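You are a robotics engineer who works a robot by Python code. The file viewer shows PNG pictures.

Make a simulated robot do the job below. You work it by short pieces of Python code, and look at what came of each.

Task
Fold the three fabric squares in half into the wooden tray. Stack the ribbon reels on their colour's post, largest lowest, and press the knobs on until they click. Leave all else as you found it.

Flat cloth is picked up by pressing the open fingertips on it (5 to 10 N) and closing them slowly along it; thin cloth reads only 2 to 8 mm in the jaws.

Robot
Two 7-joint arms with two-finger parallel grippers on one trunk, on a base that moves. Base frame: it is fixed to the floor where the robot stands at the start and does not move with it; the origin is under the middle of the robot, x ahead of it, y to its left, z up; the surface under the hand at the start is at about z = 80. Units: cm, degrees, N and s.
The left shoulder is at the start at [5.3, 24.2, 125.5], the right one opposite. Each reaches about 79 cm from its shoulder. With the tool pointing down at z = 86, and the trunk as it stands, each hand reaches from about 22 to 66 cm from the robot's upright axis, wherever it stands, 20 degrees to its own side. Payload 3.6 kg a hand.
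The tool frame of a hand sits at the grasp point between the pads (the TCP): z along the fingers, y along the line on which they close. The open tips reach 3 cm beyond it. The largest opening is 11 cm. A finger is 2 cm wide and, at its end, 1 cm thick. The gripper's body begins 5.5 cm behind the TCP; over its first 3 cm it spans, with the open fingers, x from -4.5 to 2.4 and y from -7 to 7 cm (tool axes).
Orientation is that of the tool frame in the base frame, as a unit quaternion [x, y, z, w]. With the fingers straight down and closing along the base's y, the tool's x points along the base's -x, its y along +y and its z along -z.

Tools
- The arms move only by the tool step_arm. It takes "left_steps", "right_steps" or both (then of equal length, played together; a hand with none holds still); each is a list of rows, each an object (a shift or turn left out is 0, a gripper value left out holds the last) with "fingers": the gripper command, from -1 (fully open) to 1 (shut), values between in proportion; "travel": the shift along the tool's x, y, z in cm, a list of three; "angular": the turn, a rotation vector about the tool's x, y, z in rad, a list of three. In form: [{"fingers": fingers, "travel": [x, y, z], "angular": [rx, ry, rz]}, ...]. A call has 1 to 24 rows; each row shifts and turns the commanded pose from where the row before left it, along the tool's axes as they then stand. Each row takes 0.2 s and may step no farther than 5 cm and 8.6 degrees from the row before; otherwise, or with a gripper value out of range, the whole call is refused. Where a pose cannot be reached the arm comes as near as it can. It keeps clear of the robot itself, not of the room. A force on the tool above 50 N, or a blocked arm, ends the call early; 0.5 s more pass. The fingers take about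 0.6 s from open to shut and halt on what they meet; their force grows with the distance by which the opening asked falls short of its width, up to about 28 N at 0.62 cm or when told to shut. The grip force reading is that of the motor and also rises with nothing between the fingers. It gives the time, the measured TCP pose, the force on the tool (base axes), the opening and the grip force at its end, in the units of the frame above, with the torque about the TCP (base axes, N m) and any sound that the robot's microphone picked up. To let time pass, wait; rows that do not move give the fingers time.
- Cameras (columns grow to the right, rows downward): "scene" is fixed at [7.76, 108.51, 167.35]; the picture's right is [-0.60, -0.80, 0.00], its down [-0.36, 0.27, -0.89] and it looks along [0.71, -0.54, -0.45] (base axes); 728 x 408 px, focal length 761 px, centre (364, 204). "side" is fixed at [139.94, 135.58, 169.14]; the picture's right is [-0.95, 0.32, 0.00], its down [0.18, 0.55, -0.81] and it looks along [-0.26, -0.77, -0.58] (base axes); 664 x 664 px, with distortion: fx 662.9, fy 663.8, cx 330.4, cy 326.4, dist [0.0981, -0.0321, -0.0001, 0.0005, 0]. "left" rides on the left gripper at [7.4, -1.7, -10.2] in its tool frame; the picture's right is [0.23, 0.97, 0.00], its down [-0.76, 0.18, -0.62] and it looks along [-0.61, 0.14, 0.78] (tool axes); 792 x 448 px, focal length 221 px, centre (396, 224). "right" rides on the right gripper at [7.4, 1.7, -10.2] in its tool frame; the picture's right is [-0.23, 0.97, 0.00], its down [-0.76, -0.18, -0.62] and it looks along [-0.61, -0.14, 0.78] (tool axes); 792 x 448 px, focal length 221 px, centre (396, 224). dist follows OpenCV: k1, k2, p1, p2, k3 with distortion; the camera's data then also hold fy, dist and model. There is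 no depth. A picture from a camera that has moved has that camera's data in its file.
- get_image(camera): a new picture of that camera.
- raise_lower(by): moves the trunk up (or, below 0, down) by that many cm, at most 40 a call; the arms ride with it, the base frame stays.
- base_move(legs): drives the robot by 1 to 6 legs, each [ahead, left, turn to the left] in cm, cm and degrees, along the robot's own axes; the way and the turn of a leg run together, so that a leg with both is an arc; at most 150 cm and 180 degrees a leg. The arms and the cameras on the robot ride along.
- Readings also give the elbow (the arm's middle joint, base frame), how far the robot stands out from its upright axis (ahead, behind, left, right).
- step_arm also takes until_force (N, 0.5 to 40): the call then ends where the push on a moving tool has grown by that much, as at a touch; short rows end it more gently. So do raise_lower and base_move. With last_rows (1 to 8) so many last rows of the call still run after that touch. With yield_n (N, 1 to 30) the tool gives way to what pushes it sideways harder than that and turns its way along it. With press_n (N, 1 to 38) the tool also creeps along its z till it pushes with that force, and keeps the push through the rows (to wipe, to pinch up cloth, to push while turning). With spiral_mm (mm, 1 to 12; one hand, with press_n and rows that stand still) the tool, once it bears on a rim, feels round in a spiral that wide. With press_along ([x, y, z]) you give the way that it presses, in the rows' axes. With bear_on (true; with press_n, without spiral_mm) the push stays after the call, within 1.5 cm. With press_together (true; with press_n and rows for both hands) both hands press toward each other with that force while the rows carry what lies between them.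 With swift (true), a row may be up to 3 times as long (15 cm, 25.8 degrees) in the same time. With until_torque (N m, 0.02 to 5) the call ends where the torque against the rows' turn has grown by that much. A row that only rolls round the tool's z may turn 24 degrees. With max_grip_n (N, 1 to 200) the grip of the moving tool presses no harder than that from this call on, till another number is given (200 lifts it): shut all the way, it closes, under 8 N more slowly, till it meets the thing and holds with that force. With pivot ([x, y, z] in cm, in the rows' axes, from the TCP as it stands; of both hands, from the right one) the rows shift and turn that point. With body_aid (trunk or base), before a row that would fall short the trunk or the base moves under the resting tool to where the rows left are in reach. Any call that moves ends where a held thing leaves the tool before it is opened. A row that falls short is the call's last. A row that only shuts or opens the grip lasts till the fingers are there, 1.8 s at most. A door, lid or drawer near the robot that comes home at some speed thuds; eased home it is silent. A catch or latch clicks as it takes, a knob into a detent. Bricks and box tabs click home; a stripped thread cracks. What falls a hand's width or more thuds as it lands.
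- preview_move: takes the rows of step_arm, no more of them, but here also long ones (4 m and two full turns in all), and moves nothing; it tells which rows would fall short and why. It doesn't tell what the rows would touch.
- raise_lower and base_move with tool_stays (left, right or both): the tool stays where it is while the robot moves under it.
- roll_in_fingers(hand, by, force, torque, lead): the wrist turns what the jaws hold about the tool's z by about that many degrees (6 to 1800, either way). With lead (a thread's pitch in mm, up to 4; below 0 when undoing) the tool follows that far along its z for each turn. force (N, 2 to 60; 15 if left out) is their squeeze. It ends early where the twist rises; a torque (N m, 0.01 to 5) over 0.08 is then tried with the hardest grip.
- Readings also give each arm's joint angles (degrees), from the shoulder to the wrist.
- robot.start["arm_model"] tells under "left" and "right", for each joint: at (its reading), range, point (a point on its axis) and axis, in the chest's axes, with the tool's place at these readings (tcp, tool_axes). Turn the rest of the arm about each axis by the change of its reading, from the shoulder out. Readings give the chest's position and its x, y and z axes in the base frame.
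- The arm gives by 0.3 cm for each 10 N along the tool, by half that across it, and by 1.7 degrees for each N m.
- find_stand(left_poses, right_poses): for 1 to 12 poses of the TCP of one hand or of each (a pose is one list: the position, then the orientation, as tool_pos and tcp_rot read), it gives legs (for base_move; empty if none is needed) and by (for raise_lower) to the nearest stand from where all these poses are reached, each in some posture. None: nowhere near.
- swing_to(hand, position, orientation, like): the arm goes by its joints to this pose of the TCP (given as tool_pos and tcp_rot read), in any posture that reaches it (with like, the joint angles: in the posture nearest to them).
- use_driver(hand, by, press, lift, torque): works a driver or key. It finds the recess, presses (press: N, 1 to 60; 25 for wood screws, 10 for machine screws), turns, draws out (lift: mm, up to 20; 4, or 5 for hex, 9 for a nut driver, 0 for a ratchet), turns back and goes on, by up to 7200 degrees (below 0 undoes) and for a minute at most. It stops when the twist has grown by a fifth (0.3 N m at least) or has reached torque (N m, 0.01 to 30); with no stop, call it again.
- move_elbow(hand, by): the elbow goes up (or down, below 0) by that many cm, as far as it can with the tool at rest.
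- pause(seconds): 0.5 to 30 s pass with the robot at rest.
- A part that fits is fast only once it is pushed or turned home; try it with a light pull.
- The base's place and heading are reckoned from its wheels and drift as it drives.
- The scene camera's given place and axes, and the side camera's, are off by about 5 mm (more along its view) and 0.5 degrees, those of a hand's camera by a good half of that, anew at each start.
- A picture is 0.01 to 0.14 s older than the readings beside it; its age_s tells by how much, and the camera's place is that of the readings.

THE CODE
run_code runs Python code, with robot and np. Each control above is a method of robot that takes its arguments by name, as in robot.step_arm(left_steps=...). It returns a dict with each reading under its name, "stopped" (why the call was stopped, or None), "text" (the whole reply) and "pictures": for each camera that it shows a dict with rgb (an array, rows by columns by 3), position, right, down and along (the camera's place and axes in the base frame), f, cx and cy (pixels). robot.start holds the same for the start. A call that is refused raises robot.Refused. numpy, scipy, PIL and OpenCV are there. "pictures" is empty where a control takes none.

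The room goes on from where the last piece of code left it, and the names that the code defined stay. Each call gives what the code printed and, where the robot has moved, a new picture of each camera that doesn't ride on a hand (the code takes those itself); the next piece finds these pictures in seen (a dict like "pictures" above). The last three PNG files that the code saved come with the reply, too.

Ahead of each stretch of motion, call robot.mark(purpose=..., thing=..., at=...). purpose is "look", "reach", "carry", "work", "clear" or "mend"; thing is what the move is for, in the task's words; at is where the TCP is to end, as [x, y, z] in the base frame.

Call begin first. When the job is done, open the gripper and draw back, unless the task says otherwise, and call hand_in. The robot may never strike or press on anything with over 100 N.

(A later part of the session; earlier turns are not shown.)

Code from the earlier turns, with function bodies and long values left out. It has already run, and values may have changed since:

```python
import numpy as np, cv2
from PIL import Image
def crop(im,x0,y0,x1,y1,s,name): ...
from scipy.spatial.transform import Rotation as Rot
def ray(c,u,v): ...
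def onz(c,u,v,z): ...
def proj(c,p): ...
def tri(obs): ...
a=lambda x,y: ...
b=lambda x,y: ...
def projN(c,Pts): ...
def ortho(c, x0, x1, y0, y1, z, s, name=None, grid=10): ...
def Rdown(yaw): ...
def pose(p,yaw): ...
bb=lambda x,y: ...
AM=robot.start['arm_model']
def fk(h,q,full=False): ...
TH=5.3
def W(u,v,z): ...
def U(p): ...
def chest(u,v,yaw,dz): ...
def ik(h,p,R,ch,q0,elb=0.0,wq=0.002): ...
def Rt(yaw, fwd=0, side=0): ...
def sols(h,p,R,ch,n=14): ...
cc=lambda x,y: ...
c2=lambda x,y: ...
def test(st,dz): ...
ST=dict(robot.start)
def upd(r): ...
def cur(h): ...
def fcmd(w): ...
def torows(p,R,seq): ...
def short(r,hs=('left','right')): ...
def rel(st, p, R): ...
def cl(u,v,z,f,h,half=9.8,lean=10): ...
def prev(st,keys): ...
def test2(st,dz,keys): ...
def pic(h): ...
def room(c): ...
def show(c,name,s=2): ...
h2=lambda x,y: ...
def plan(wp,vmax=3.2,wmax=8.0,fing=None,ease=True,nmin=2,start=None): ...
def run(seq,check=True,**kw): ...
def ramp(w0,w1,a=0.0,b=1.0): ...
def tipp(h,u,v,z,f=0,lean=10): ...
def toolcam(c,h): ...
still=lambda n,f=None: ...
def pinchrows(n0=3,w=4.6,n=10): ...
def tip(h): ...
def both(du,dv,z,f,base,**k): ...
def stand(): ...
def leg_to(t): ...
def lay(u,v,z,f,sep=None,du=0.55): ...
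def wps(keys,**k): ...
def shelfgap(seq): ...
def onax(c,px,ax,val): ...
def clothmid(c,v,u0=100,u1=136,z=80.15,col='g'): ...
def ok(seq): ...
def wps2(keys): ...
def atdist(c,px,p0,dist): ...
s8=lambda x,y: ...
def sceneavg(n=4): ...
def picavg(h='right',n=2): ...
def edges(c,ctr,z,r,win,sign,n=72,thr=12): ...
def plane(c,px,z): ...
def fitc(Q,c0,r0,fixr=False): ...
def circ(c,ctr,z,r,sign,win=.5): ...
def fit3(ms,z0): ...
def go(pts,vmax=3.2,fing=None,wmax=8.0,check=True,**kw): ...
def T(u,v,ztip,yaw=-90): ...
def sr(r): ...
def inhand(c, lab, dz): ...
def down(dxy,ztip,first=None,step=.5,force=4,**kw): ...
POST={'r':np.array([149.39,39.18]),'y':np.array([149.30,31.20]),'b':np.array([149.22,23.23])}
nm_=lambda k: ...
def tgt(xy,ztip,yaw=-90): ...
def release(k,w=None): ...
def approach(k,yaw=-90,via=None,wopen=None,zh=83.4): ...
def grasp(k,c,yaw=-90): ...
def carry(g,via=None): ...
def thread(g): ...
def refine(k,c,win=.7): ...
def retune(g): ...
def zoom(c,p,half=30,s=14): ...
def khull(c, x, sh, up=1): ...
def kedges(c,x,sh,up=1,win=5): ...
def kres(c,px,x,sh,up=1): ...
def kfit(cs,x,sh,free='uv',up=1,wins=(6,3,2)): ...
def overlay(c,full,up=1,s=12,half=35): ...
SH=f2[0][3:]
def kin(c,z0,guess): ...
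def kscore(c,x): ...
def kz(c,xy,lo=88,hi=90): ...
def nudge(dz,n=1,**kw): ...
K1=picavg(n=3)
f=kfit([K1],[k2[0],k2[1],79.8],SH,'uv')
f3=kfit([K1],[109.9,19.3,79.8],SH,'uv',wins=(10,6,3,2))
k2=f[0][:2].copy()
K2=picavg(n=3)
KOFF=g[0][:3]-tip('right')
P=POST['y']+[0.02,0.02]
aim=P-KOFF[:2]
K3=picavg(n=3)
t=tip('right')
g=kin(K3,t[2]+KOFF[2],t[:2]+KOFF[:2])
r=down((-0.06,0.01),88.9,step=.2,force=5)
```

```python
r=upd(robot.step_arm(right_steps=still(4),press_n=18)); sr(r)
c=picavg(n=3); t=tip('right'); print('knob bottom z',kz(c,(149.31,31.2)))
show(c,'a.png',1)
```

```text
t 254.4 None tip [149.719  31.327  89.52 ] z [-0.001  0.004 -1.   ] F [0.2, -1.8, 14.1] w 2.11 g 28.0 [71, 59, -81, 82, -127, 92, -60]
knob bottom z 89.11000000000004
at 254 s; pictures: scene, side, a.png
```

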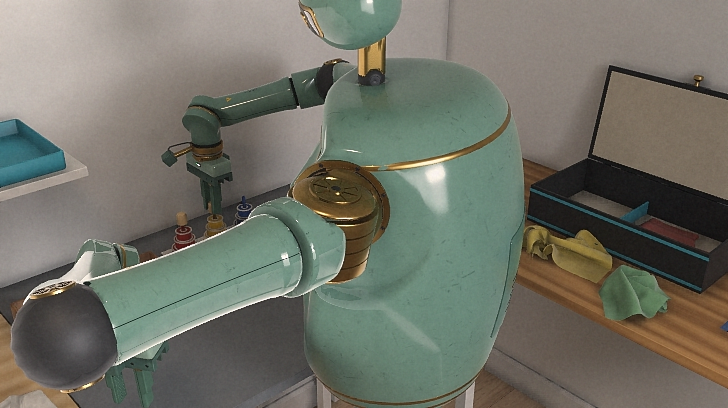

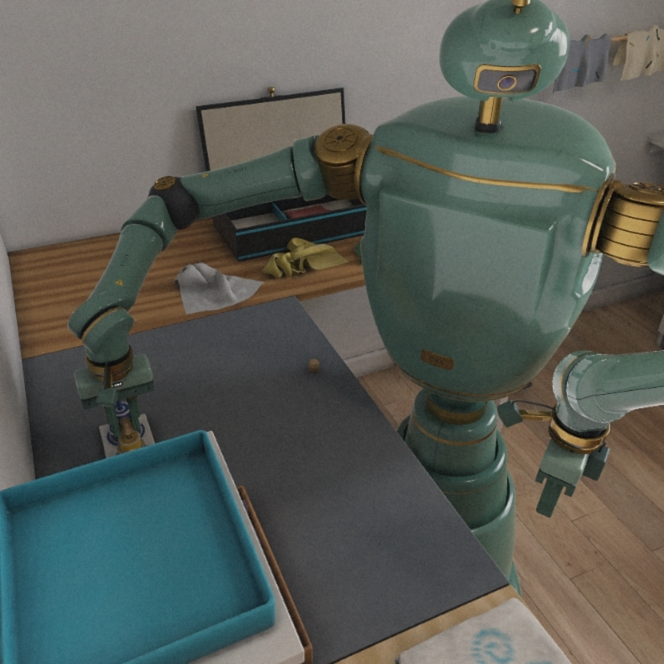

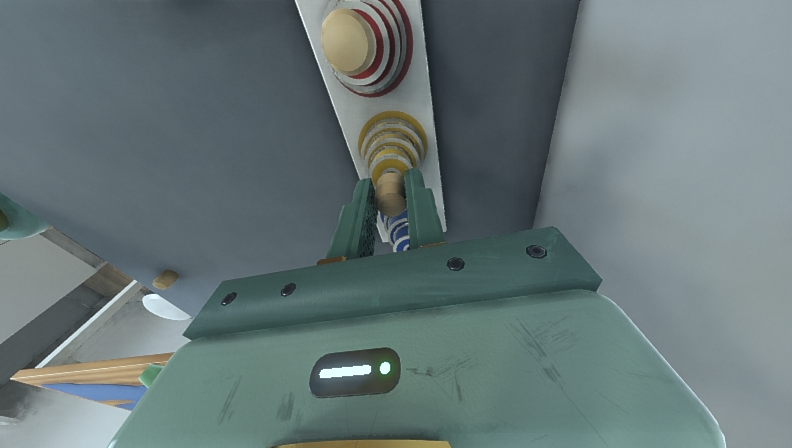

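```python
r=upd(robot.step_arm(right_steps=still(5),press_n=23)); sr(r)
c=picavg(n=3); t=tip('right'); print('knob bottom z',kz(c,(149.31,31.2)))
show(c,'a.png',1)
```

```text
t 255.9 None tip [149.715  31.387  88.74 ] z [-0.001  0.004 -1.   ] F [0.3, -1.7, 16.0] w 2.09 g 27.6 [71, 59, -81, 81, -127, 90, -59]
knob bottom z 89.08000000000004
at 256 s; pictures: scene, side, a.png
```

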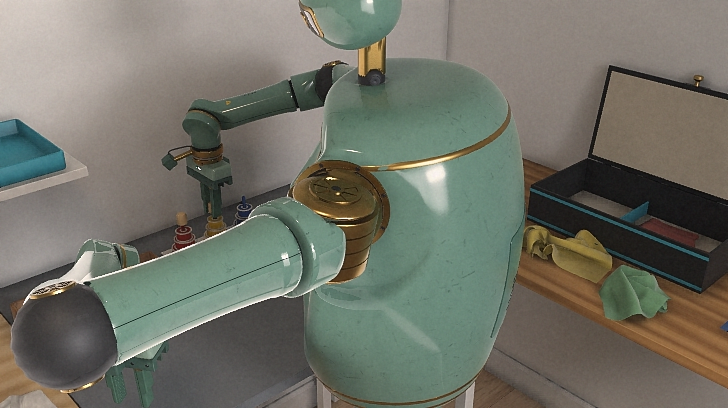

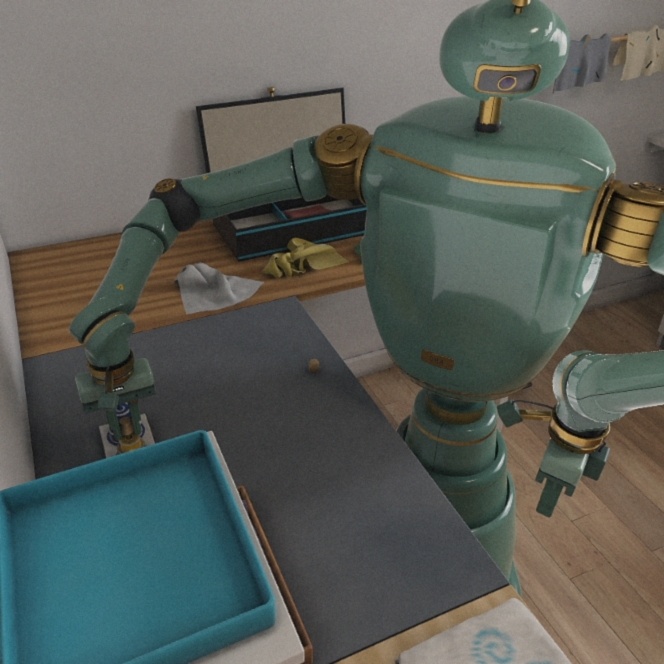

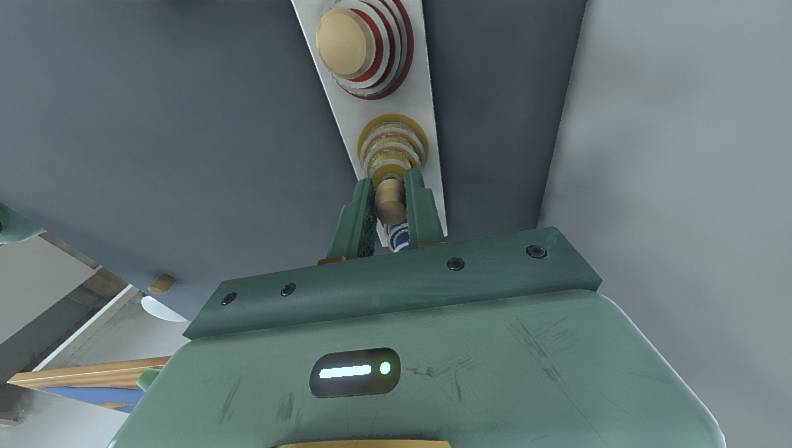

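```python
robot.mark(purpose='work',thing='press the second knob home from above',at=W(149.68,31.26,94.35).tolist())
p,R=cur('right')
seq=[(p+[0,-.05,.7],R,None),(p+[0,-.05,.7],R,fcmd(3.2)),(p+[0,-.08,2.2],R,None),(p+[0,-.1,3.6],R,None),(p+[0,-.1,4.2],R,None),(p+[0,-.1,4.2],R,fcmd(0.0))]
rows=torows(p,R,seq); print(rows)
r=upd(robot.step_arm(right_steps=rows)); sr(r)
c=picavg(n=3); show(c,'a.png',1)
```

```text
[{'travel': [-0.046988674808835555, -0.000687222617324287, -0.7002082491407736], 'angular': [0.0, 0.0, 0.0]}, {'travel': [0.0, 0.0, 0.0], 'angular': [0.0, 0.0, 0.0], 'fingers': 0.4181818181818181}, {'travel': [-0.02354831758441894, -0.00173389146353186, -1.5001141524428518], 'angular': [0.0, 0.0, 0.0]}, {'travel': [-0.013978549759662008, -0.0016453935287016877, -1.400072102724259], 'angular': [0.0, 0.0, 0.0]}, {'travel': [0.0025804929449331246, -0.0007341988295207217, -0.5999940016435582], 'angular': [0.0, 0.0, 0.0]}, {'travel': [0.0, 0.0, 0.0], 'angular': [0.0, 0.0, 0.0], 'fingers': 1.0}]
t 258.1 None tip [149.701  31.219  92.24 ] z [-0.004  0.002 -1.   ] F [-0.2, 0.0, -0.1] w 0.0 g 21.6 [75, 61, -81, 84, -128, 96, -60]
at 258 s; pictures: scene, side, a.png
```

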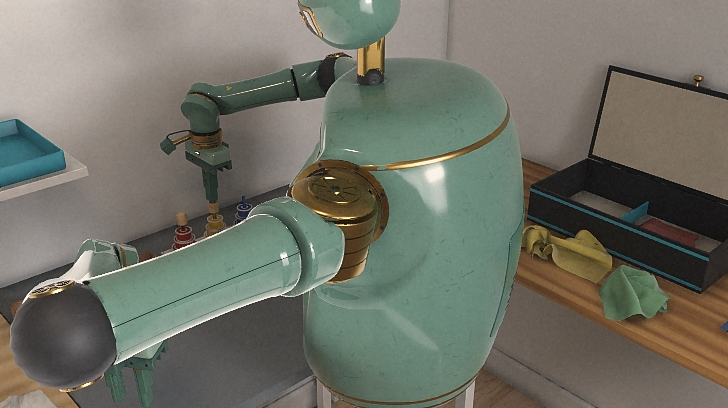

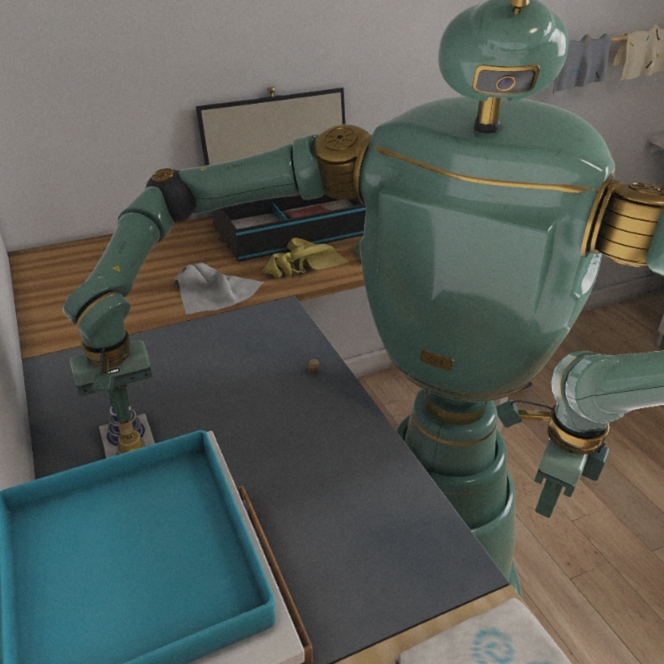

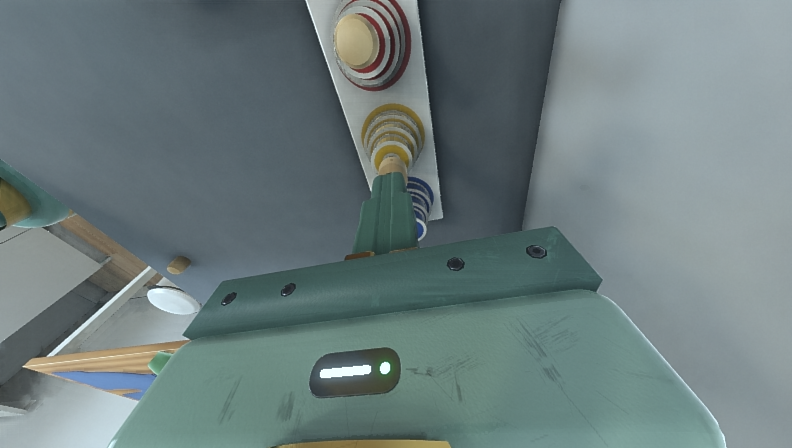

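```python
r=down((0,0),90.8,step=.25,force=4); sr(r)
if r['stopped']:
    r=upd(robot.step_arm(right_steps=still(6),press_n=28)); sr(r)
c=picavg(n=3); show(c,'a.png',1)
```

```text
t 259.4 stopped in row 4 (right hand): the force on the tool changed by as much as was asked; the commanded pose now lies on the row's line, as far along as the tool got tip [149.684  31.215  91.78 ] z [-0.003  0.003 -1.   ] F [-0.3, 0.2, 1.2] w 0.0 g 22.0 [74, 61, -81, 84, -128, 95, -60]
  > stopped in row 4 (right hand): the force on the tool changed by as much as was asked; the commanded pose now lies on the row's line, as far along as the tool got
t 260.7 None tip [149.684  31.245  91.64 ] z [ 0.003  0.006 -1.   ] F [-0.3, -2.6, 28.6] w 0.0 g 21.8 [74, 60, -81, 83, -128, 94, -60]
  > heard: snap
at 261 s; pictures: scene, side, a.png
```

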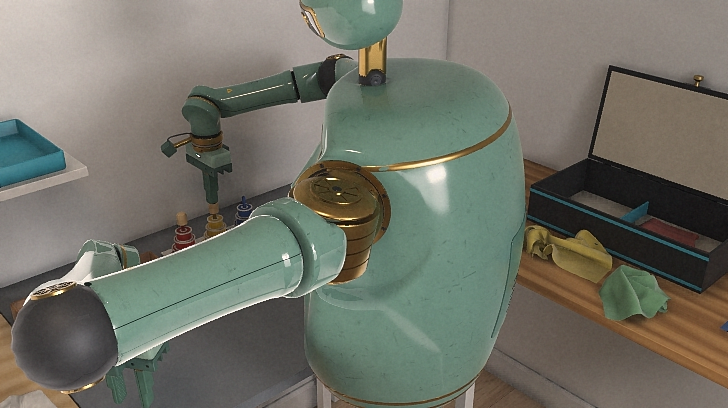

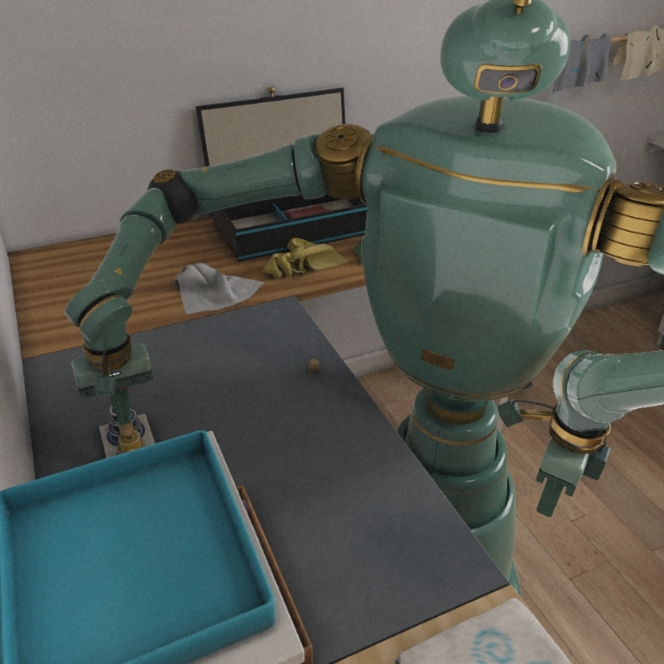

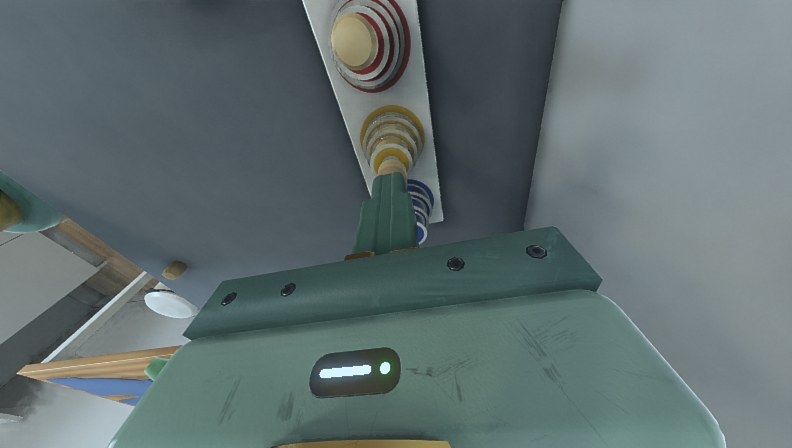

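```python
robot.mark(purpose='work',thing='knob on the yellow post (light pull)',at=W(149.68,31.22,92.8).tolist())
p,R=cur('right'); R=cur('right')[1]
def vrows(lst):
    # straight vertical rows: (dz, fingers)
    return [dict(travel=[0,0,-dz],**({} if f is None else {'fingers':f})) for dz,f in lst]
r=upd(robot.step_arm(right_steps=vrows([(1.0,None),(0.9,None),(0,fcmd(3.4))]))); sr(r)
t=tip('right'); dz=89.7-t[2]
r=upd(robot.step_arm(right_steps=vrows([(dz*.55,None),(dz*.45,None),(0,None),(0,1.0)]))); sr(r)
c=picavg(n=3); z0=kz(c,(149.31,31.2)); print(z0)
r=nudge(0.25,1); sr(r)
c=picavg(n=3); print('knob bottom z',kz(c,(149.31,31.2))); show(c,'a.png',1)
```

```text
t 261.6 None tip [149.617  31.223  92.25 ] z [-0.006  0.    -1.   ] F [-0.2, 0.1, -0.1] w 3.4 g 0.0 [75, 61, -81, 84, -128, 96, -60]
t 262.9 None tip [149.717  31.223  89.68 ] z [-0.006  0.    -1.   ] F [1.0, -0.6, 0.6] w 2.09 g 28.2 [72, 59, -81, 82, -127, 92, -60]
89.11000000000004
t 263.6 None tip [149.723  31.218  89.68 ] z [-0.007 -0.001 -1.   ] F [-0.8, 0.0, -6.6] w 2.09 g 28.1 [72, 59, -81, 82, -127, 92, -60]
knob bottom z 89.08000000000004
at 264 s; pictures: scene, side, a.png
```

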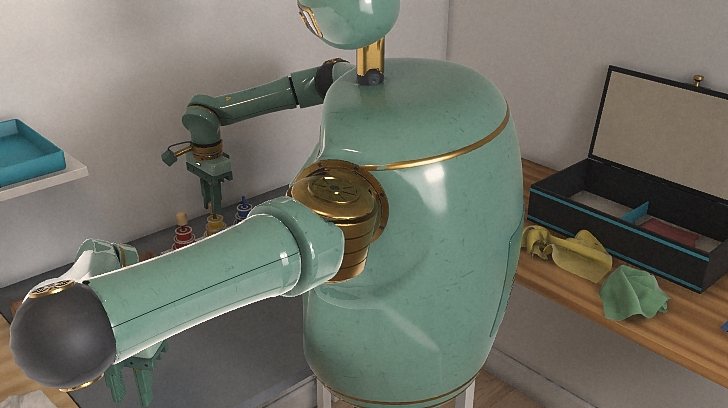

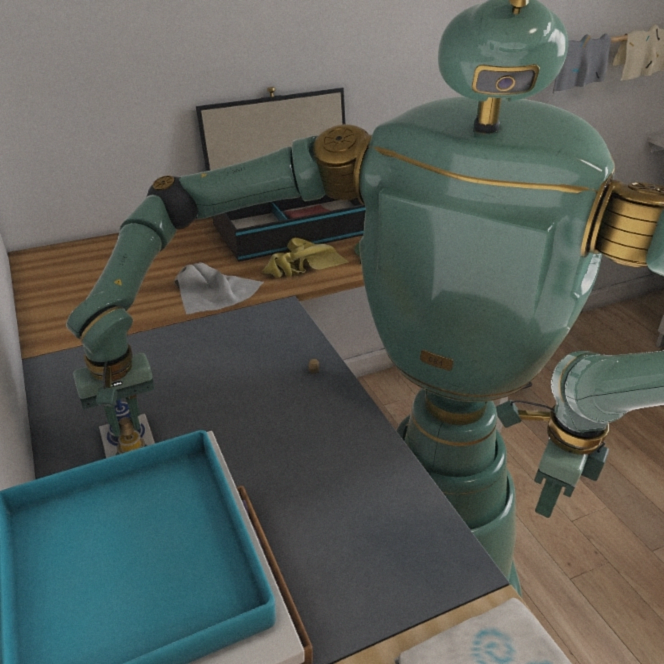

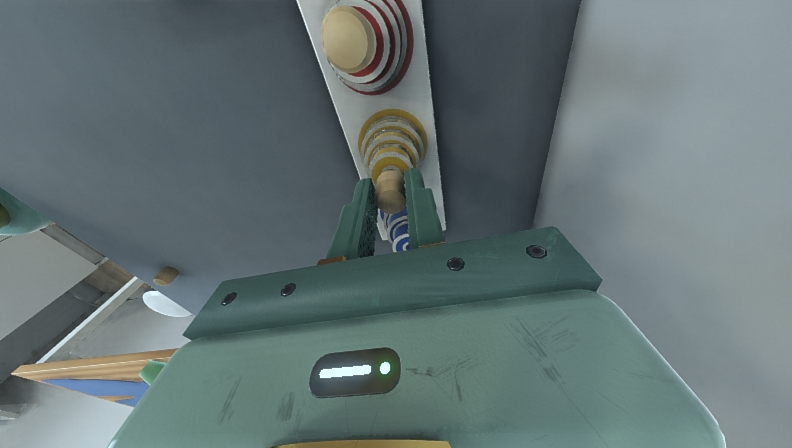

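```python
k3=np.array([109.26,19.08]); q=np.array(ST['right_joint angles']); print(q)
print({k:v for k,v in ST.items() if 'stand' in k or 'elbow' in k})
print(robot.start['arm_model']['right'])
```

```text
[  71.9   59.4  -81.2   82.  -127.3   92.3  -59.9]
{'left_elbow': [66.4, 97.6, 127.19], 'right_elbow': [131.01, 21.31, 118.68], 'stands out': [58.0, 30.0, 58.0, 56.0]}
{'at': [96.66, 21.64, -116.83, 105.91, -117.43, 75.96, -116.03], 'range': [[-66.0, 170.0], [-23.0, 147.0], [-147.0, 147.0], [2.0, 144.0], [-164.0, 164.0], [-164.0, 164.0], [-172.0, 172.0]], 'point': [[1.94, -17.38, 0.02], [1.94, -24.18, 0.02], [10.58, -27.63, 1.03], [31.85, -33.27, 2.2], [35.77, -25.36, -1.73], [37.96, -7.75, -10.03], [38.45, -7.75, -15.51]], 'axis': [[0.0, -1.0, -0.0001], [0.1165, 0.0001, -0.9932], [0.9232, -0.3688, 0.1082], [0.0613, 0.4194, 0.9057], [0.1118, 0.8988, -0.4238], [-0.7308, 0.3801, -0.5669], [0.0883, 0.0001, -0.9961]], 'slides': [False, False, False, False, False, False, False], 'tcp': [39.64, -7.75, -28.95], 'tool_axes': [[-0.9961, 0.0001, -0.0883], [0.0001, 1.0, 0.0001], [0.0883, 0.0001, -0.9961]]}
at 264 s; pictures: none, as the robot has not moved
```

```python
rg=np.array(AM['right']['range'])
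def test(st,yawk,yawp=-90):
    ch=chest(*st,0); qq=q.copy(); out=[]
    path=[((149.6,23.3,96),yawp),((140,22,96),yawp+(yawk-yawp)*.25),((128,20,94),yawp+(yawk-yawp)*.5),((118,19,91),yawp+(yawk-yawp)*.8),((109.6,19.1,87),yawk),((109.6,19.1,83.45),yawk)]
    for p,y in path:
        qq,e,pts=ik('right',p,Rt(y),ch,qq); out.append((qq,e,min((qq-rg[:,0]).min(),(rg[:,1]-qq).min()),pts[3]))
    return out
for st in [(85.68,36.96,34.8),(85,37,25),(85,37,20),(85,37,15),(84,37,12),(84,37,5),(85,37,0)]:
    for yk in (-90,-120,-150):
        o=test(st,yk)
        print(st,yk,'err %.2f'%max(x[1] for x in o),'post',np.round(o[0][0]).astype(int),'k3',np.round(o[-1][0]).astype(int),'marg %.0f'%min(x[2] for x in o),np.round(o[-1][3]))
```

```text
(85.68, 36.96, 34.8) -90 err 6.14 post [  73   73  -80   89 -124   93  -67] k3 [ -44   79  -16  141 -162   68  -14] marg 2 [118.  -6. 119.]
(85.68, 36.96, 34.8) -120 err 6.14 post [  73   73  -80   89 -124   93  -67] k3 [ -44   79  -16  141 -162   68   16] marg 2 [118.  -6. 119.]
(85.68, 36.96, 34.8) -150 err 6.14 post [  73   73  -80   89 -124   93  -67] k3 [ -44   79  -16  141 -162   68   46] marg 2 [118.  -6. 119.]
(85, 37, 25) -90 err 3.89 post [  79   54  -83   76 -127   97  -73] k3 [  81   65 -141  139 -162   67    8] marg 2 [124.  -1. 120.]
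(85, 37, 25) -120 err 3.89 post [  79   54  -83   76 -127   97  -73] k3 [  81   65 -141  139 -162   67   38] marg 2 [124.  -1. 120.]
(85, 37, 25) -150 err 3.89 post [  79   54  -83   76 -127   97  -73] k3 [  81   65 -141  139 -162   67   68] marg 2 [124.  -1. 120.]
(85, 37, 20) -90 err 2.73 post [  81   45  -85   69 -128   98  -76] k3 [  85   56 -145  138 -162   67   12] marg 2 [124.  -1. 120.]
(85, 37, 20) -120 err 2.73 post [  81   45  -85   69 -128   98  -76] k3 [  85   56 -145  138 -162   67   42] marg 2 [124.  -1. 120.]
(85, 37, 20) -150 err 2.73 post [  81   45  -85   69 -128   98  -76] k3 [  85   56 -145  138 -162   67   72] marg 2 [124.  -1. 120.]
(85, 37, 15) -90 err 1.62 post [  82   36  -86   61 -127   98  -79] k3 [  86   49 -145  137 -162   68   13] marg 2 [123.  -1. 120.]
(85, 37, 15) -120 err 1.62 post [  82   36  -86   61 -127   98  -79] k3 [  86   49 -145  137 -162   68   43] marg 2 [123.  -1. 120.]
(85, 37, 15) -150 err 1.62 post [  82   36  -86   61 -127   98  -79] k3 [  86   49 -145  137 -162   68   73] marg 2 [123.  -1. 120.]
(84, 37, 12) -90 err 0.42 post [  83   27  -87   50 -127   98  -85] k3 [  88   46 -145  136 -162   67   13] marg 2 [121.  -1. 120.]
(84, 37, 12) -120 err 0.42 post [  83   27  -87   50 -127   98  -85] k3 [  88   46 -145  136 -162   67   43] marg 2 [121.  -1. 120.]
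(84, 37, 12) -150 err 0.42 post [  83   27  -87   50 -127   98  -85] k3 [  88   46 -145  136 -162   67   73] marg 2 [121.  -1. 120.]
(84, 37, 5) -90 err 0.01 post [  84    9  -86   27 -127   98  -96] k3 [  68   51 -117  132 -162   83  -14] marg 2 [112.  -7. 114.]
(84, 37, 5) -120 err 0.01 post [  84    9  -86   27 -127   98  -96] k3 [  68   51 -117  132 -162   83   16] marg 2 [112.  -7. 114.]
(84, 37, 5) -150 err 0.01 post [  84    9  -86   27 -127   98  -96] k3 [  68   51 -117  132 -162   83   46] marg 2 [112.  -7. 114.]
(85, 37, 0) -90 err 28.15 post [  85   -4  -85   11 -127   96 -103] k3 [  51  -11  -57    4 -162   91  -98] marg 2 [113.  22. 106.]
(85, 37, 0) -120 err 0.47 post [  85   -4  -85   11 -127   96 -103] k3 [  66   47 -113  131 -162   87   10] marg 2 [110.  -8. 113.]
(85, 37, 0) -150 err 0.47 post [  85   -4  -85   11 -127   96 -103] k3 [  66   47 -113  131 -162   87   40] marg 2 [110.  -8. 113.]
at 264 s; pictures: none, as the robot has not moved
```

```python
def quat(R): 
    Rz=Rot.from_euler('z',TH,degrees=True).as_matrix(); return Rot.from_matrix(Rz@R).as_quat().tolist()
poses=[W(109.6,19.1,83.4).tolist()+quat(Rt(-90)),W(109.6,19.1,88).tolist()+quat(Rt(-90)),W(149.65,23.3,96).tolist()+quat(Rt(-90)),W(149.65,23.3,92).tolist()+quat(Rt(-90))]
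print(robot.find_stand(right_poses=poses)['text'])
res=[]
for u in (79,81,83,85):
  for v in (33,37,41):
    for y in (5,10,15,20,25):
        ch=chest(u,v,y,0)
        q1,e1,p1=ik('right',(149.65,23.3,96),Rt(-90),ch,q)
        q2,e2,p2=ik('right',(130,21,92),Rt(-90),ch,q1)
        q2,e2,p2=ik('right',(118,19,88),Rt(-90),ch,q2)
        q2,e2,p2=ik('right',(109.6,19.1,83.45),Rt(-90),ch,q2)
        res.append((u,v,y,e1,e2,q1,q2))
        if e1<.05 and e2<.05 and q1[3]>20: print(u,v,y,np.round(q1).astype(int),np.round(q2).astype(int))
```

```text
legs: [[7.5, 7.5, 0.0], [0.0, 0.0, 15.0]]
by: 0.0
79 33 20 [  84   25  -85   32 -126   97  -92] [  63   60 -111  133 -162   82   -8]
79 37 20 [  83   31  -85   38 -125   97  -93] [  61   68 -112  134 -162   77  -11]
79 41 20 [  83   36  -85   40 -125   97  -95] [  46   77  -97  134 -161   73  -19]
81 33 15 [  84   19  -85   32 -126   98  -91] [  67   53 -116  132 -162   83   -6]
81 33 20 [  83   31  -85   47 -126   98  -84] [  85   48 -141  135 -162   69   17]
81 37 15 [  83   25  -86   38 -126   97  -92] [  70   61 -121  134 -162   77   -8]
81 41 15 [  83   31  -85   41 -125   97  -94] [  62   71 -114  134 -162   74  -17]
83 33 10 [  84   12  -86   31 -127   98  -91] [  69   47 -119  132 -162   84   -6]
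83 33 15 [  83   25  -86   47 -127   98  -83] [  82   43 -138  135 -162   73   14]
83 37 10 [  84   19  -86   38 -126   98  -91] [  73   54 -125  134 -162   78   -6]
83 41 10 [  84   25  -86   41 -126   97  -93] [  73   63 -126  135 -162   74  -12]
85 33 5 [  84    6  -87   29 -127   98  -91] [  71   41 -121  131 -162   85   -6]
85 33 10 [  84   19  -87   46 -127   98  -83] [  81   39 -135  134 -162   76   12]
85 37 5 [  84   13  -87   37 -127   98  -91] [  75   48 -127  133 -162   79   -6]
85 41 5 [  84   19  -87   41 -126   98  -93] [  77   57 -130  134 -162   74  -10]
at 264 s; pictures: scene, side
```

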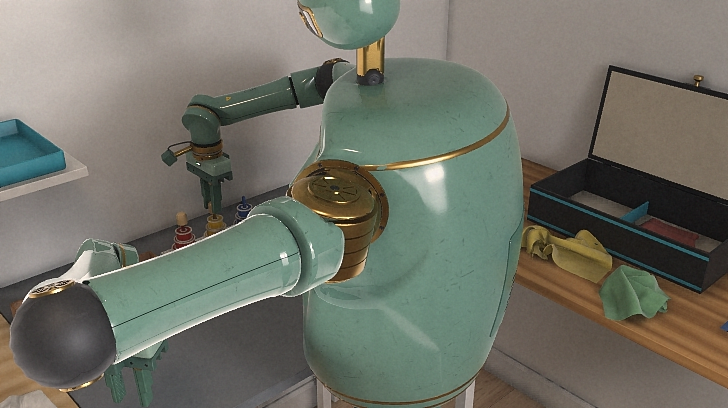

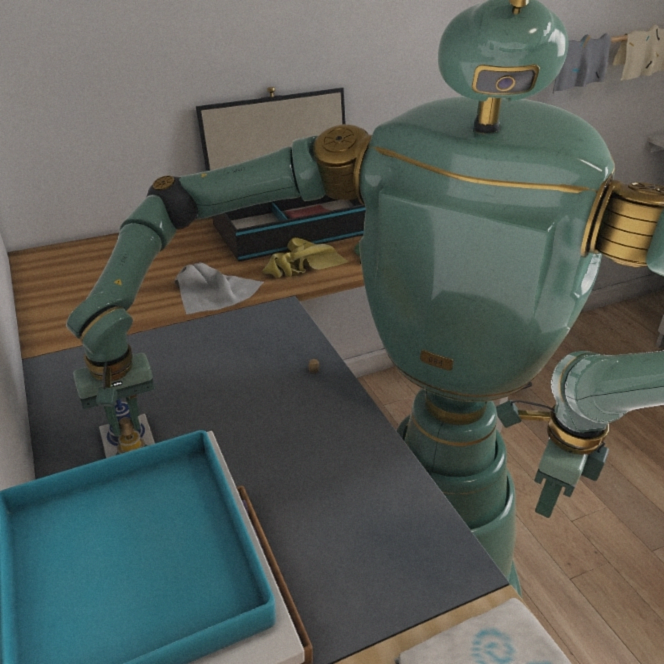

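```python
def pv(st,pts):
    p,R=cur('right'); seq=[(p+[0,0,4.5],R,None)]+[rel(st,a,B)+(None,) for a,B in pts]
    return robot.preview_move(right_steps=torows(p,R,seq))['text']
pts=[T(130,14,92,-103),T(120,18,88.5,-95),T(112,19,85.5),T(109.6,19.1,84),T(109.6,19.1,82),T(109.6,19.1,80.4),T(110,19.1,83),T(118,20,87),T(130,21,91),T(143,23,93),T(149.65,23.3,93),T(149.65,23.3,91),T(149.65,23.3,88.5)]
for st in [(81,37,15),(82,37,15),(80,37,15),(81,37,17),(81,37,13),(83,37,10),(79,37,20),(82,37,12),(82,39,12),(81,40,15)]:
    print(st,pv(st,pts)[:260].replace('\n',' | '))
```

```text
(81, 37, 15) every row is in reach
(82, 37, 15) every row is in reach
(80, 37, 15) every row is in reach
(81, 37, 17) every row is in reach
(81, 37, 13) every row is in reach
(83, 37, 10) every row is in reach
(79, 37, 20) every row is in reach
(82, 37, 12) every row is in reach
(82, 39, 12) every row is in reach
(81, 40, 15) every row is in reach
at 264 s; pictures: scene, side
```

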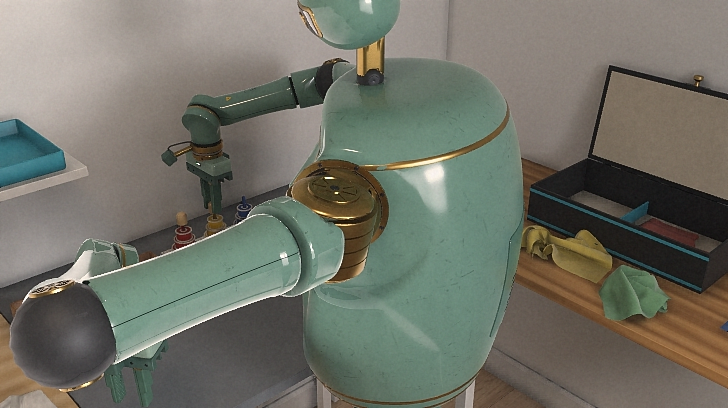

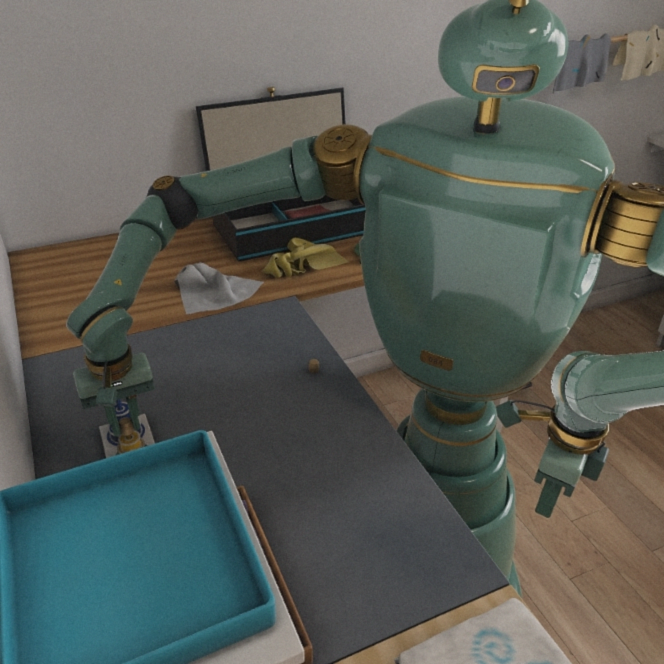

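```python
robot.mark(purpose='clear',thing='knob on the yellow post',at=W(149.7,31.2,97).tolist())
r=upd(robot.step_arm(right_steps=vrows([(0,fcmd(3.8)),(1.8,None),(2.4,None)]))); sr(r)
robot.mark(purpose='reach',thing='third knob',at=W(109.6,19.1,83.45).tolist())
leg=leg_to((81.5,37,14.5)); print(leg)
r=upd(robot.base_move(legs=[leg])); sr(r); print(stand(), tip('left'))
c=picavg(n=3); show(c,'a.png',1)
```

```text
t 265.3 None tip [149.666  31.216  94.19 ] z [-0.006  0.003 -1.   ] F [-0.1, 0.0, -0.2] w 3.79 g 0.0 [77, 62, -81, 86, -128, 99, -62]
[-3.8044016286252655, 1.7860049316758881, -20.300000000000004]
t 266.9 None tip [139.709   9.717  94.12 ] z [-0.005  0.004 -1.   ] F [-0.1, 0.2, 0.0] w 3.79 g 0.1 [77, 62, -81, 85, -128, 99, -62]
[81.631 37.259 14.5  ] [108.014  69.198  95.028]
at 267 s; pictures: scene, side, a.png
```

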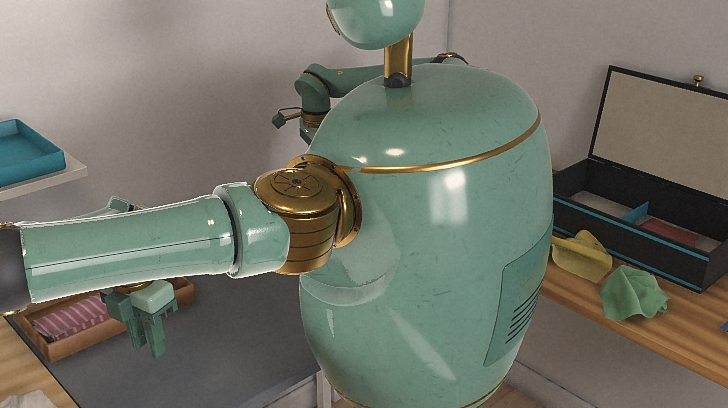

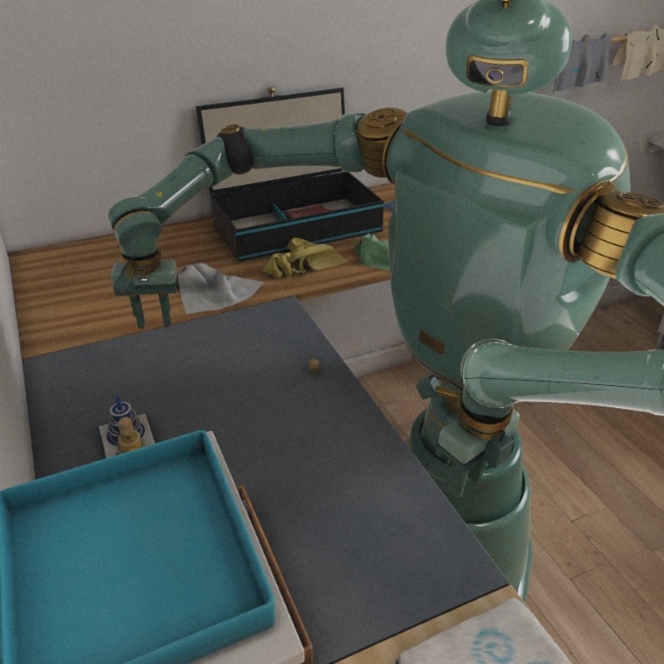

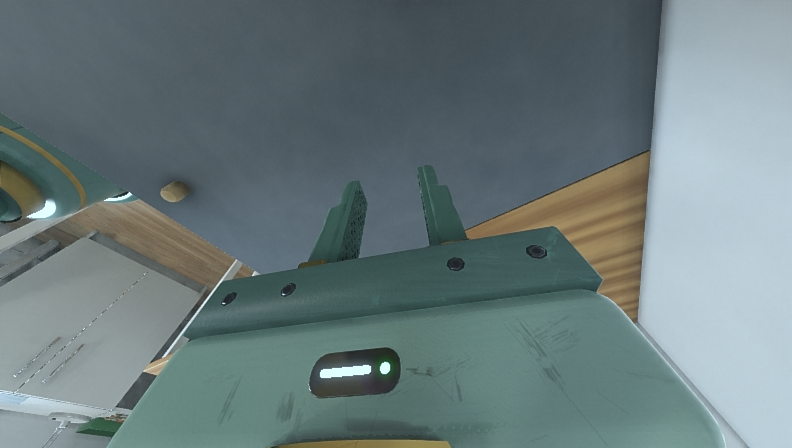

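```python
f=kfit([c],[k3[0],k3[1],79.8],SH,'uv',wins=(10,6,3,2)); print(f)
r=go([T(126,15,90.5,-101),T(113,18.6,86,-92),tgt(k3,84)],vmax=3.4); sr(r)
K1=picavg(n=3)
f=kfit([K1],[k3[0],k3[1],79.8],SH,'uv',wins=(10,6,3,2)); print(f)
Image.fromarray(overlay(K1,f[0])).save('b.png')
show(K1,'a.png',1)
```

```text
(array([109.428,  19.619,  79.8  ,   1.12 ,   1.755,   0.89 ,   2.282]), 73, 0.2000986522778844)
t 269.6 None tip [109.597  19.091  83.99 ] z [-0.001  0.004 -1.   ] F [0.0, 0.1, -0.1] w 3.79 g 0.0 [55, 66, -100, 140, -164, 90, -19]
Traceback (most recent call last):
  File "code65", line 23, in kfit
    s=least_squares(f,full[idx],loss='cauchy',f_scale=.3,diff_step=None); full[idx]=s.x; e=f(s.x)
  File "code65", line 22, in f
    z=full.copy(); z[idx]=y; return np.concatenate([kres(c,px,z[:3],z[3:],up) for c,px in zip(cs,E)])
                                                    ~~~~^^^^^^^^^^^^^^^^^^^^^
  File "code65", line 16, in kres
    H=khull(c,x,sh,up); return (px@H.equations[:,:2].T+H.equations[:,2]).max(1)
  File "code65", line 6, in khull
    return ConvexHull(np.stack(projN(c,Pp),-1))
scipy.spatial._qhull.QhullError: QH6421 qhull internal error (qh_maxsimplex): qh.MAXwidth required for qh_maxsimplex.  Used to estimate determinate

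While executing:  | qhull i Qt
Options selected for Qhull 2020.2.r 2020/08/31:
  run-id 268301201  incidence  Qtriangulate  _pre-merge  _zero-centrum
  _max-width  0  Error-roundoff 8.6e-12  _one-merge 4.3e-11
  _near-inside 2.1e-10  Visible-distance 1.7e-11  U-max-coplanar 1.7e-11
  Width-outside 3.4e-11  _wide-facet 1e-10  _maxoutside 5.1e-11

A Qhull internal error has occurred.  Please send the input and output to
qhull_bug@qhull.org. If you can duplicate the error with logging ('T4z'), please
include the log file.
at 270 s; pictures: scene, side
```

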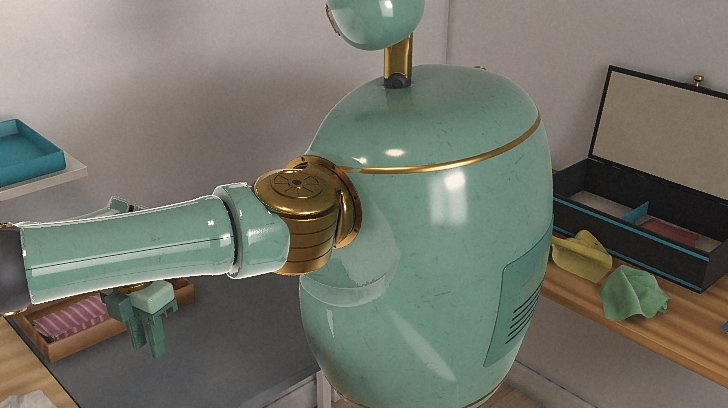

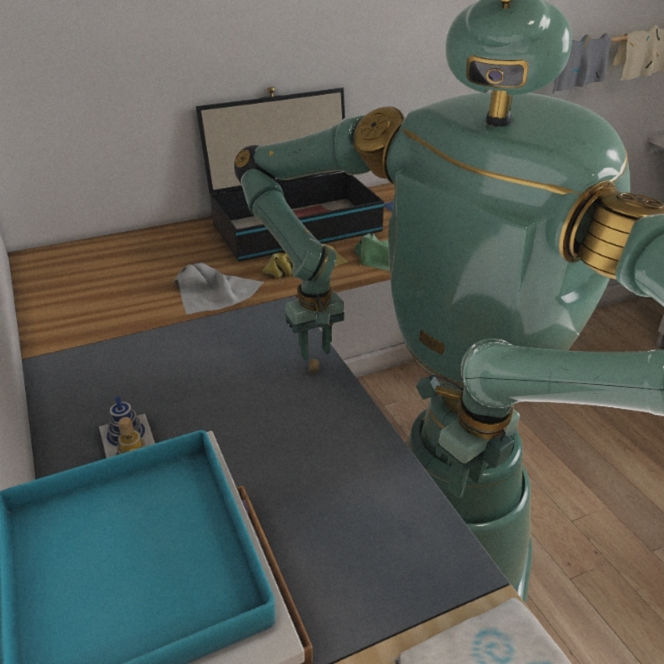

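```python
show(K1,'a.png',1)
for g0 in ([109.3,19.4],[109.2,19.1],[109.4,19.6]):
    try:
        f=kfit([K1],[g0[0],g0[1],79.8],SH,'uv',wins=(5,3,2)); print(f)
    except Exception as e: print('fail',g0)
Image.fromarray(overlay(K1,f[0])).save('b.png')
```

```text
(array([109.677,  19.267,  79.8  ,   1.12 ,   1.755,   0.89 ,   2.282]), 80, 0.21348306066628348)
fail [109.2, 19.1]
(array([109.677,  19.267,  79.8  ,   1.12 ,   1.755,   0.89 ,   2.282]), 80, 0.21305432845578953)
at 270 s; pictures: a.png, b.png
```

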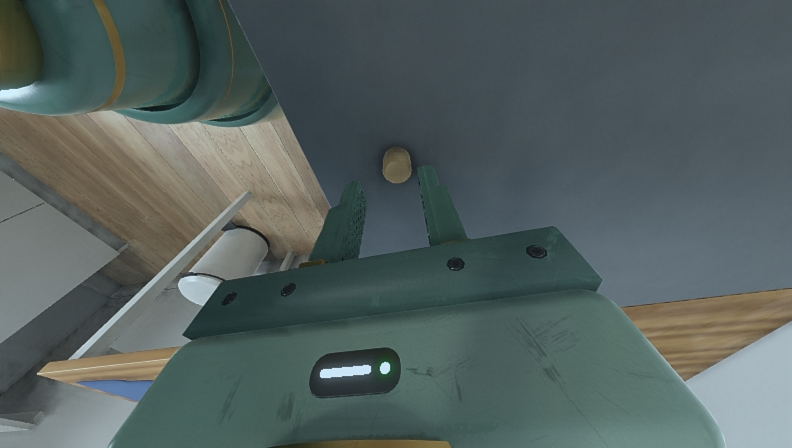

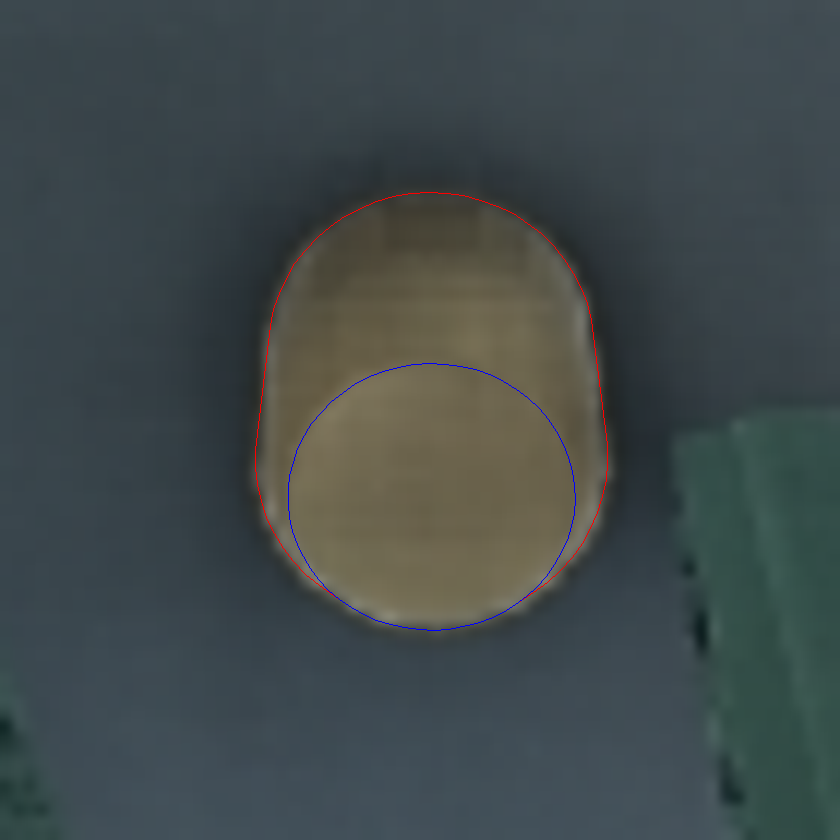

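```python
k3=f[0][:2].copy()
print(kfit([K1],[k3[0],k3[1],79.8],SH,'uvr',wins=(2,1.5)))
robot.mark(purpose='reach',thing='third knob',at=W(k3[0]+.34,k3[1],83.55).tolist())
r=go([tgt(k3,80.55)],vmax=1.8); sr(r)
r=upd(robot.step_arm(right_steps=still(1,1.0))); sr(r)
K2=picavg(n=3); g=kin(K2,79.78,k3); print(g)
KOFF=g[0][:3]-tip('right'); print(KOFF, kz(K2,g[0][:2],79,81))
show(K2,'a.png',1); Image.fromarray(overlay(K2,g[0])).save('b.png')
```

```text
(array([109.675,  19.259,  79.8  ,   1.131,   1.755,   0.89 ,   2.282]), 80, 0.20838371155604657)
t 270.5 None tip [110.04   19.259  80.56 ] z [-0.    -0.003 -1.   ] F [-0.3, 0.0, 0.1] w 3.79 g 0.0 [60, 61, -110, 134, -164, 83, -13]
t 271.2 None tip [110.011  19.207  80.61 ] z [-0.002 -0.004 -1.   ] F [-0.3, 0.0, 0.1] w 2.09 g 28.1 [60, 62, -110, 134, -164, 83, -13]
(array([109.659,  19.251,  79.78 ,   1.12 ,   1.755,   0.89 ,   2.282]), 51, 0.1927135543200125)
[-0.352  0.043 -0.83 ] 79.78000000000003
at 271 s; pictures: scene, side, a.png, b.png
```

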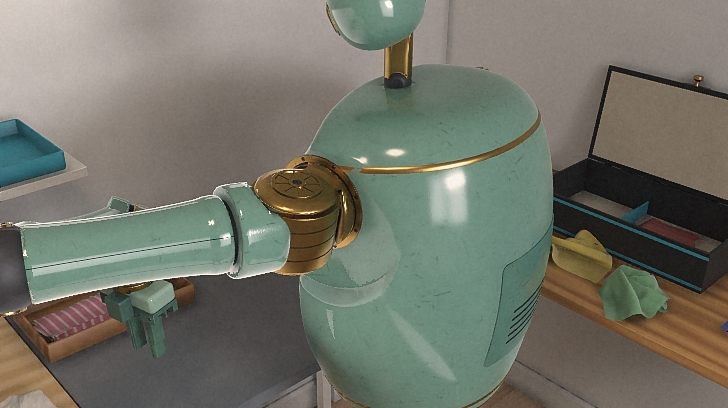

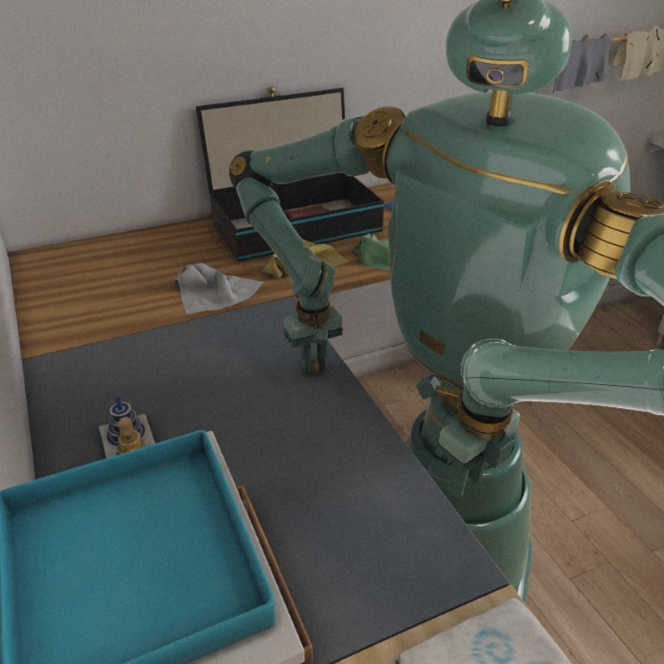

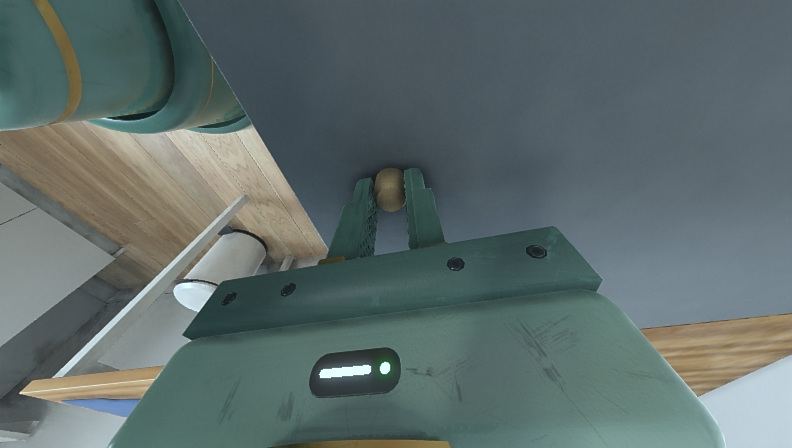

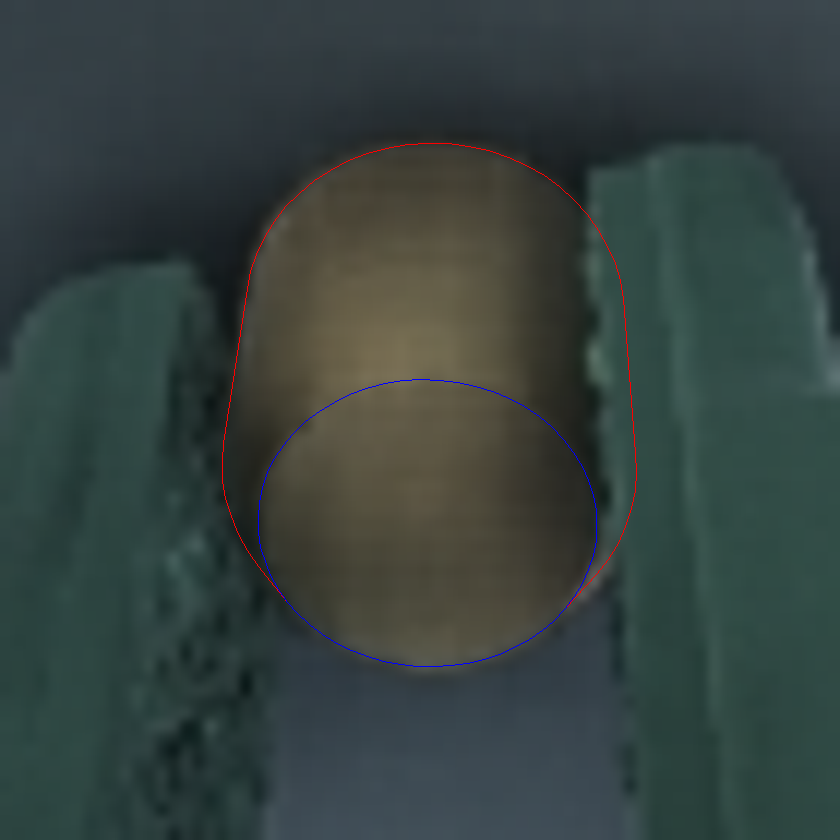

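```python
P=POST['b']+[0.2,0.2]; aim=P-KOFF[:2]
robot.mark(purpose='carry',thing='third knob to the blue post',at=W(aim[0],aim[1],92.9).tolist())
r=go([T(110.6,19.3,83),T(120,20.3,87.5),T(143,22.8,92.8),T(aim[0]-1,aim[1]-.1,92.8),T(aim[0],aim[1],92.0)],vmax=3.4); sr(r)
K3=picavg(n=3); t=tip('right')
show(K3,'a.png',1)
print('knob at',t+KOFF)
try:
    g=kin(K3,t[2]+KOFF[2],t[:2]+KOFF[:2]); print('knob',g, g[0][:3]-t)
except Exception as e: print('kin fail')
for nm,z,rr in (('disc',81.4,3.37),('small',87.4,1.478),('small',87.4,1.8)):
    for sg in (1,-1):
        try:
            q_=circ(K3,P,z,rr,sg)
            if q_: print(nm,sg,q_['x'],q_['n'],q_['rms'])
        except Exception as e: print(nm,sg,e)
for nm in 'yr':
    for sg in (1,-1):
        try:
            q_=circ(K3,POST[nm]+[.2,.2],81.4,3.37,sg)
            if q_: print(nm,sg,q_['x'],q_['n'],q_['rms'])
        except Exception as e: print(nm,sg,e)
z,o=zoom(K3,[P[0],P[1],88],55,8); Image.fromarray(z).save('b.png')
```

```text
t 274.5 None tip [149.776  23.466  92.06 ] z [ 0.003 -0.    -1.   ] F [-0.5, 0.1, -0.2] w 2.09 g 28.3 [86, 25, -96, 39, -115, 92, -88]
knob at [149.425  23.509  91.23 ]
knob (array([149.435,  23.516,  91.23 ,   1.12 ,   1.755,   0.89 ,   2.282]), 48, 0.21396341923623846) [-0.342  0.05  -0.83 ]
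disc 1 [149.358  23.736   3.385] 50 0.01935630694928537
disc -1 [149.326  23.481   3.056] 39 0.02916733700108825
small 1 [149.403  23.683   1.474] 57 0.012678002766252647
small -1 [149.43   23.737   1.762] 28 0.018531139379677302
small 1 [149.402  23.683   1.474] 57 0.012695563082001675
small -1 [149.414  23.729   1.778] 47 0.01618117069653528
y 1 [149.345  31.725   3.389] 50 0.015301171999478714
y -1 [149.186  31.671   3.115] 43 0.019845288308909786
at 274 s; pictures: scene, side, a.png, b.png
```

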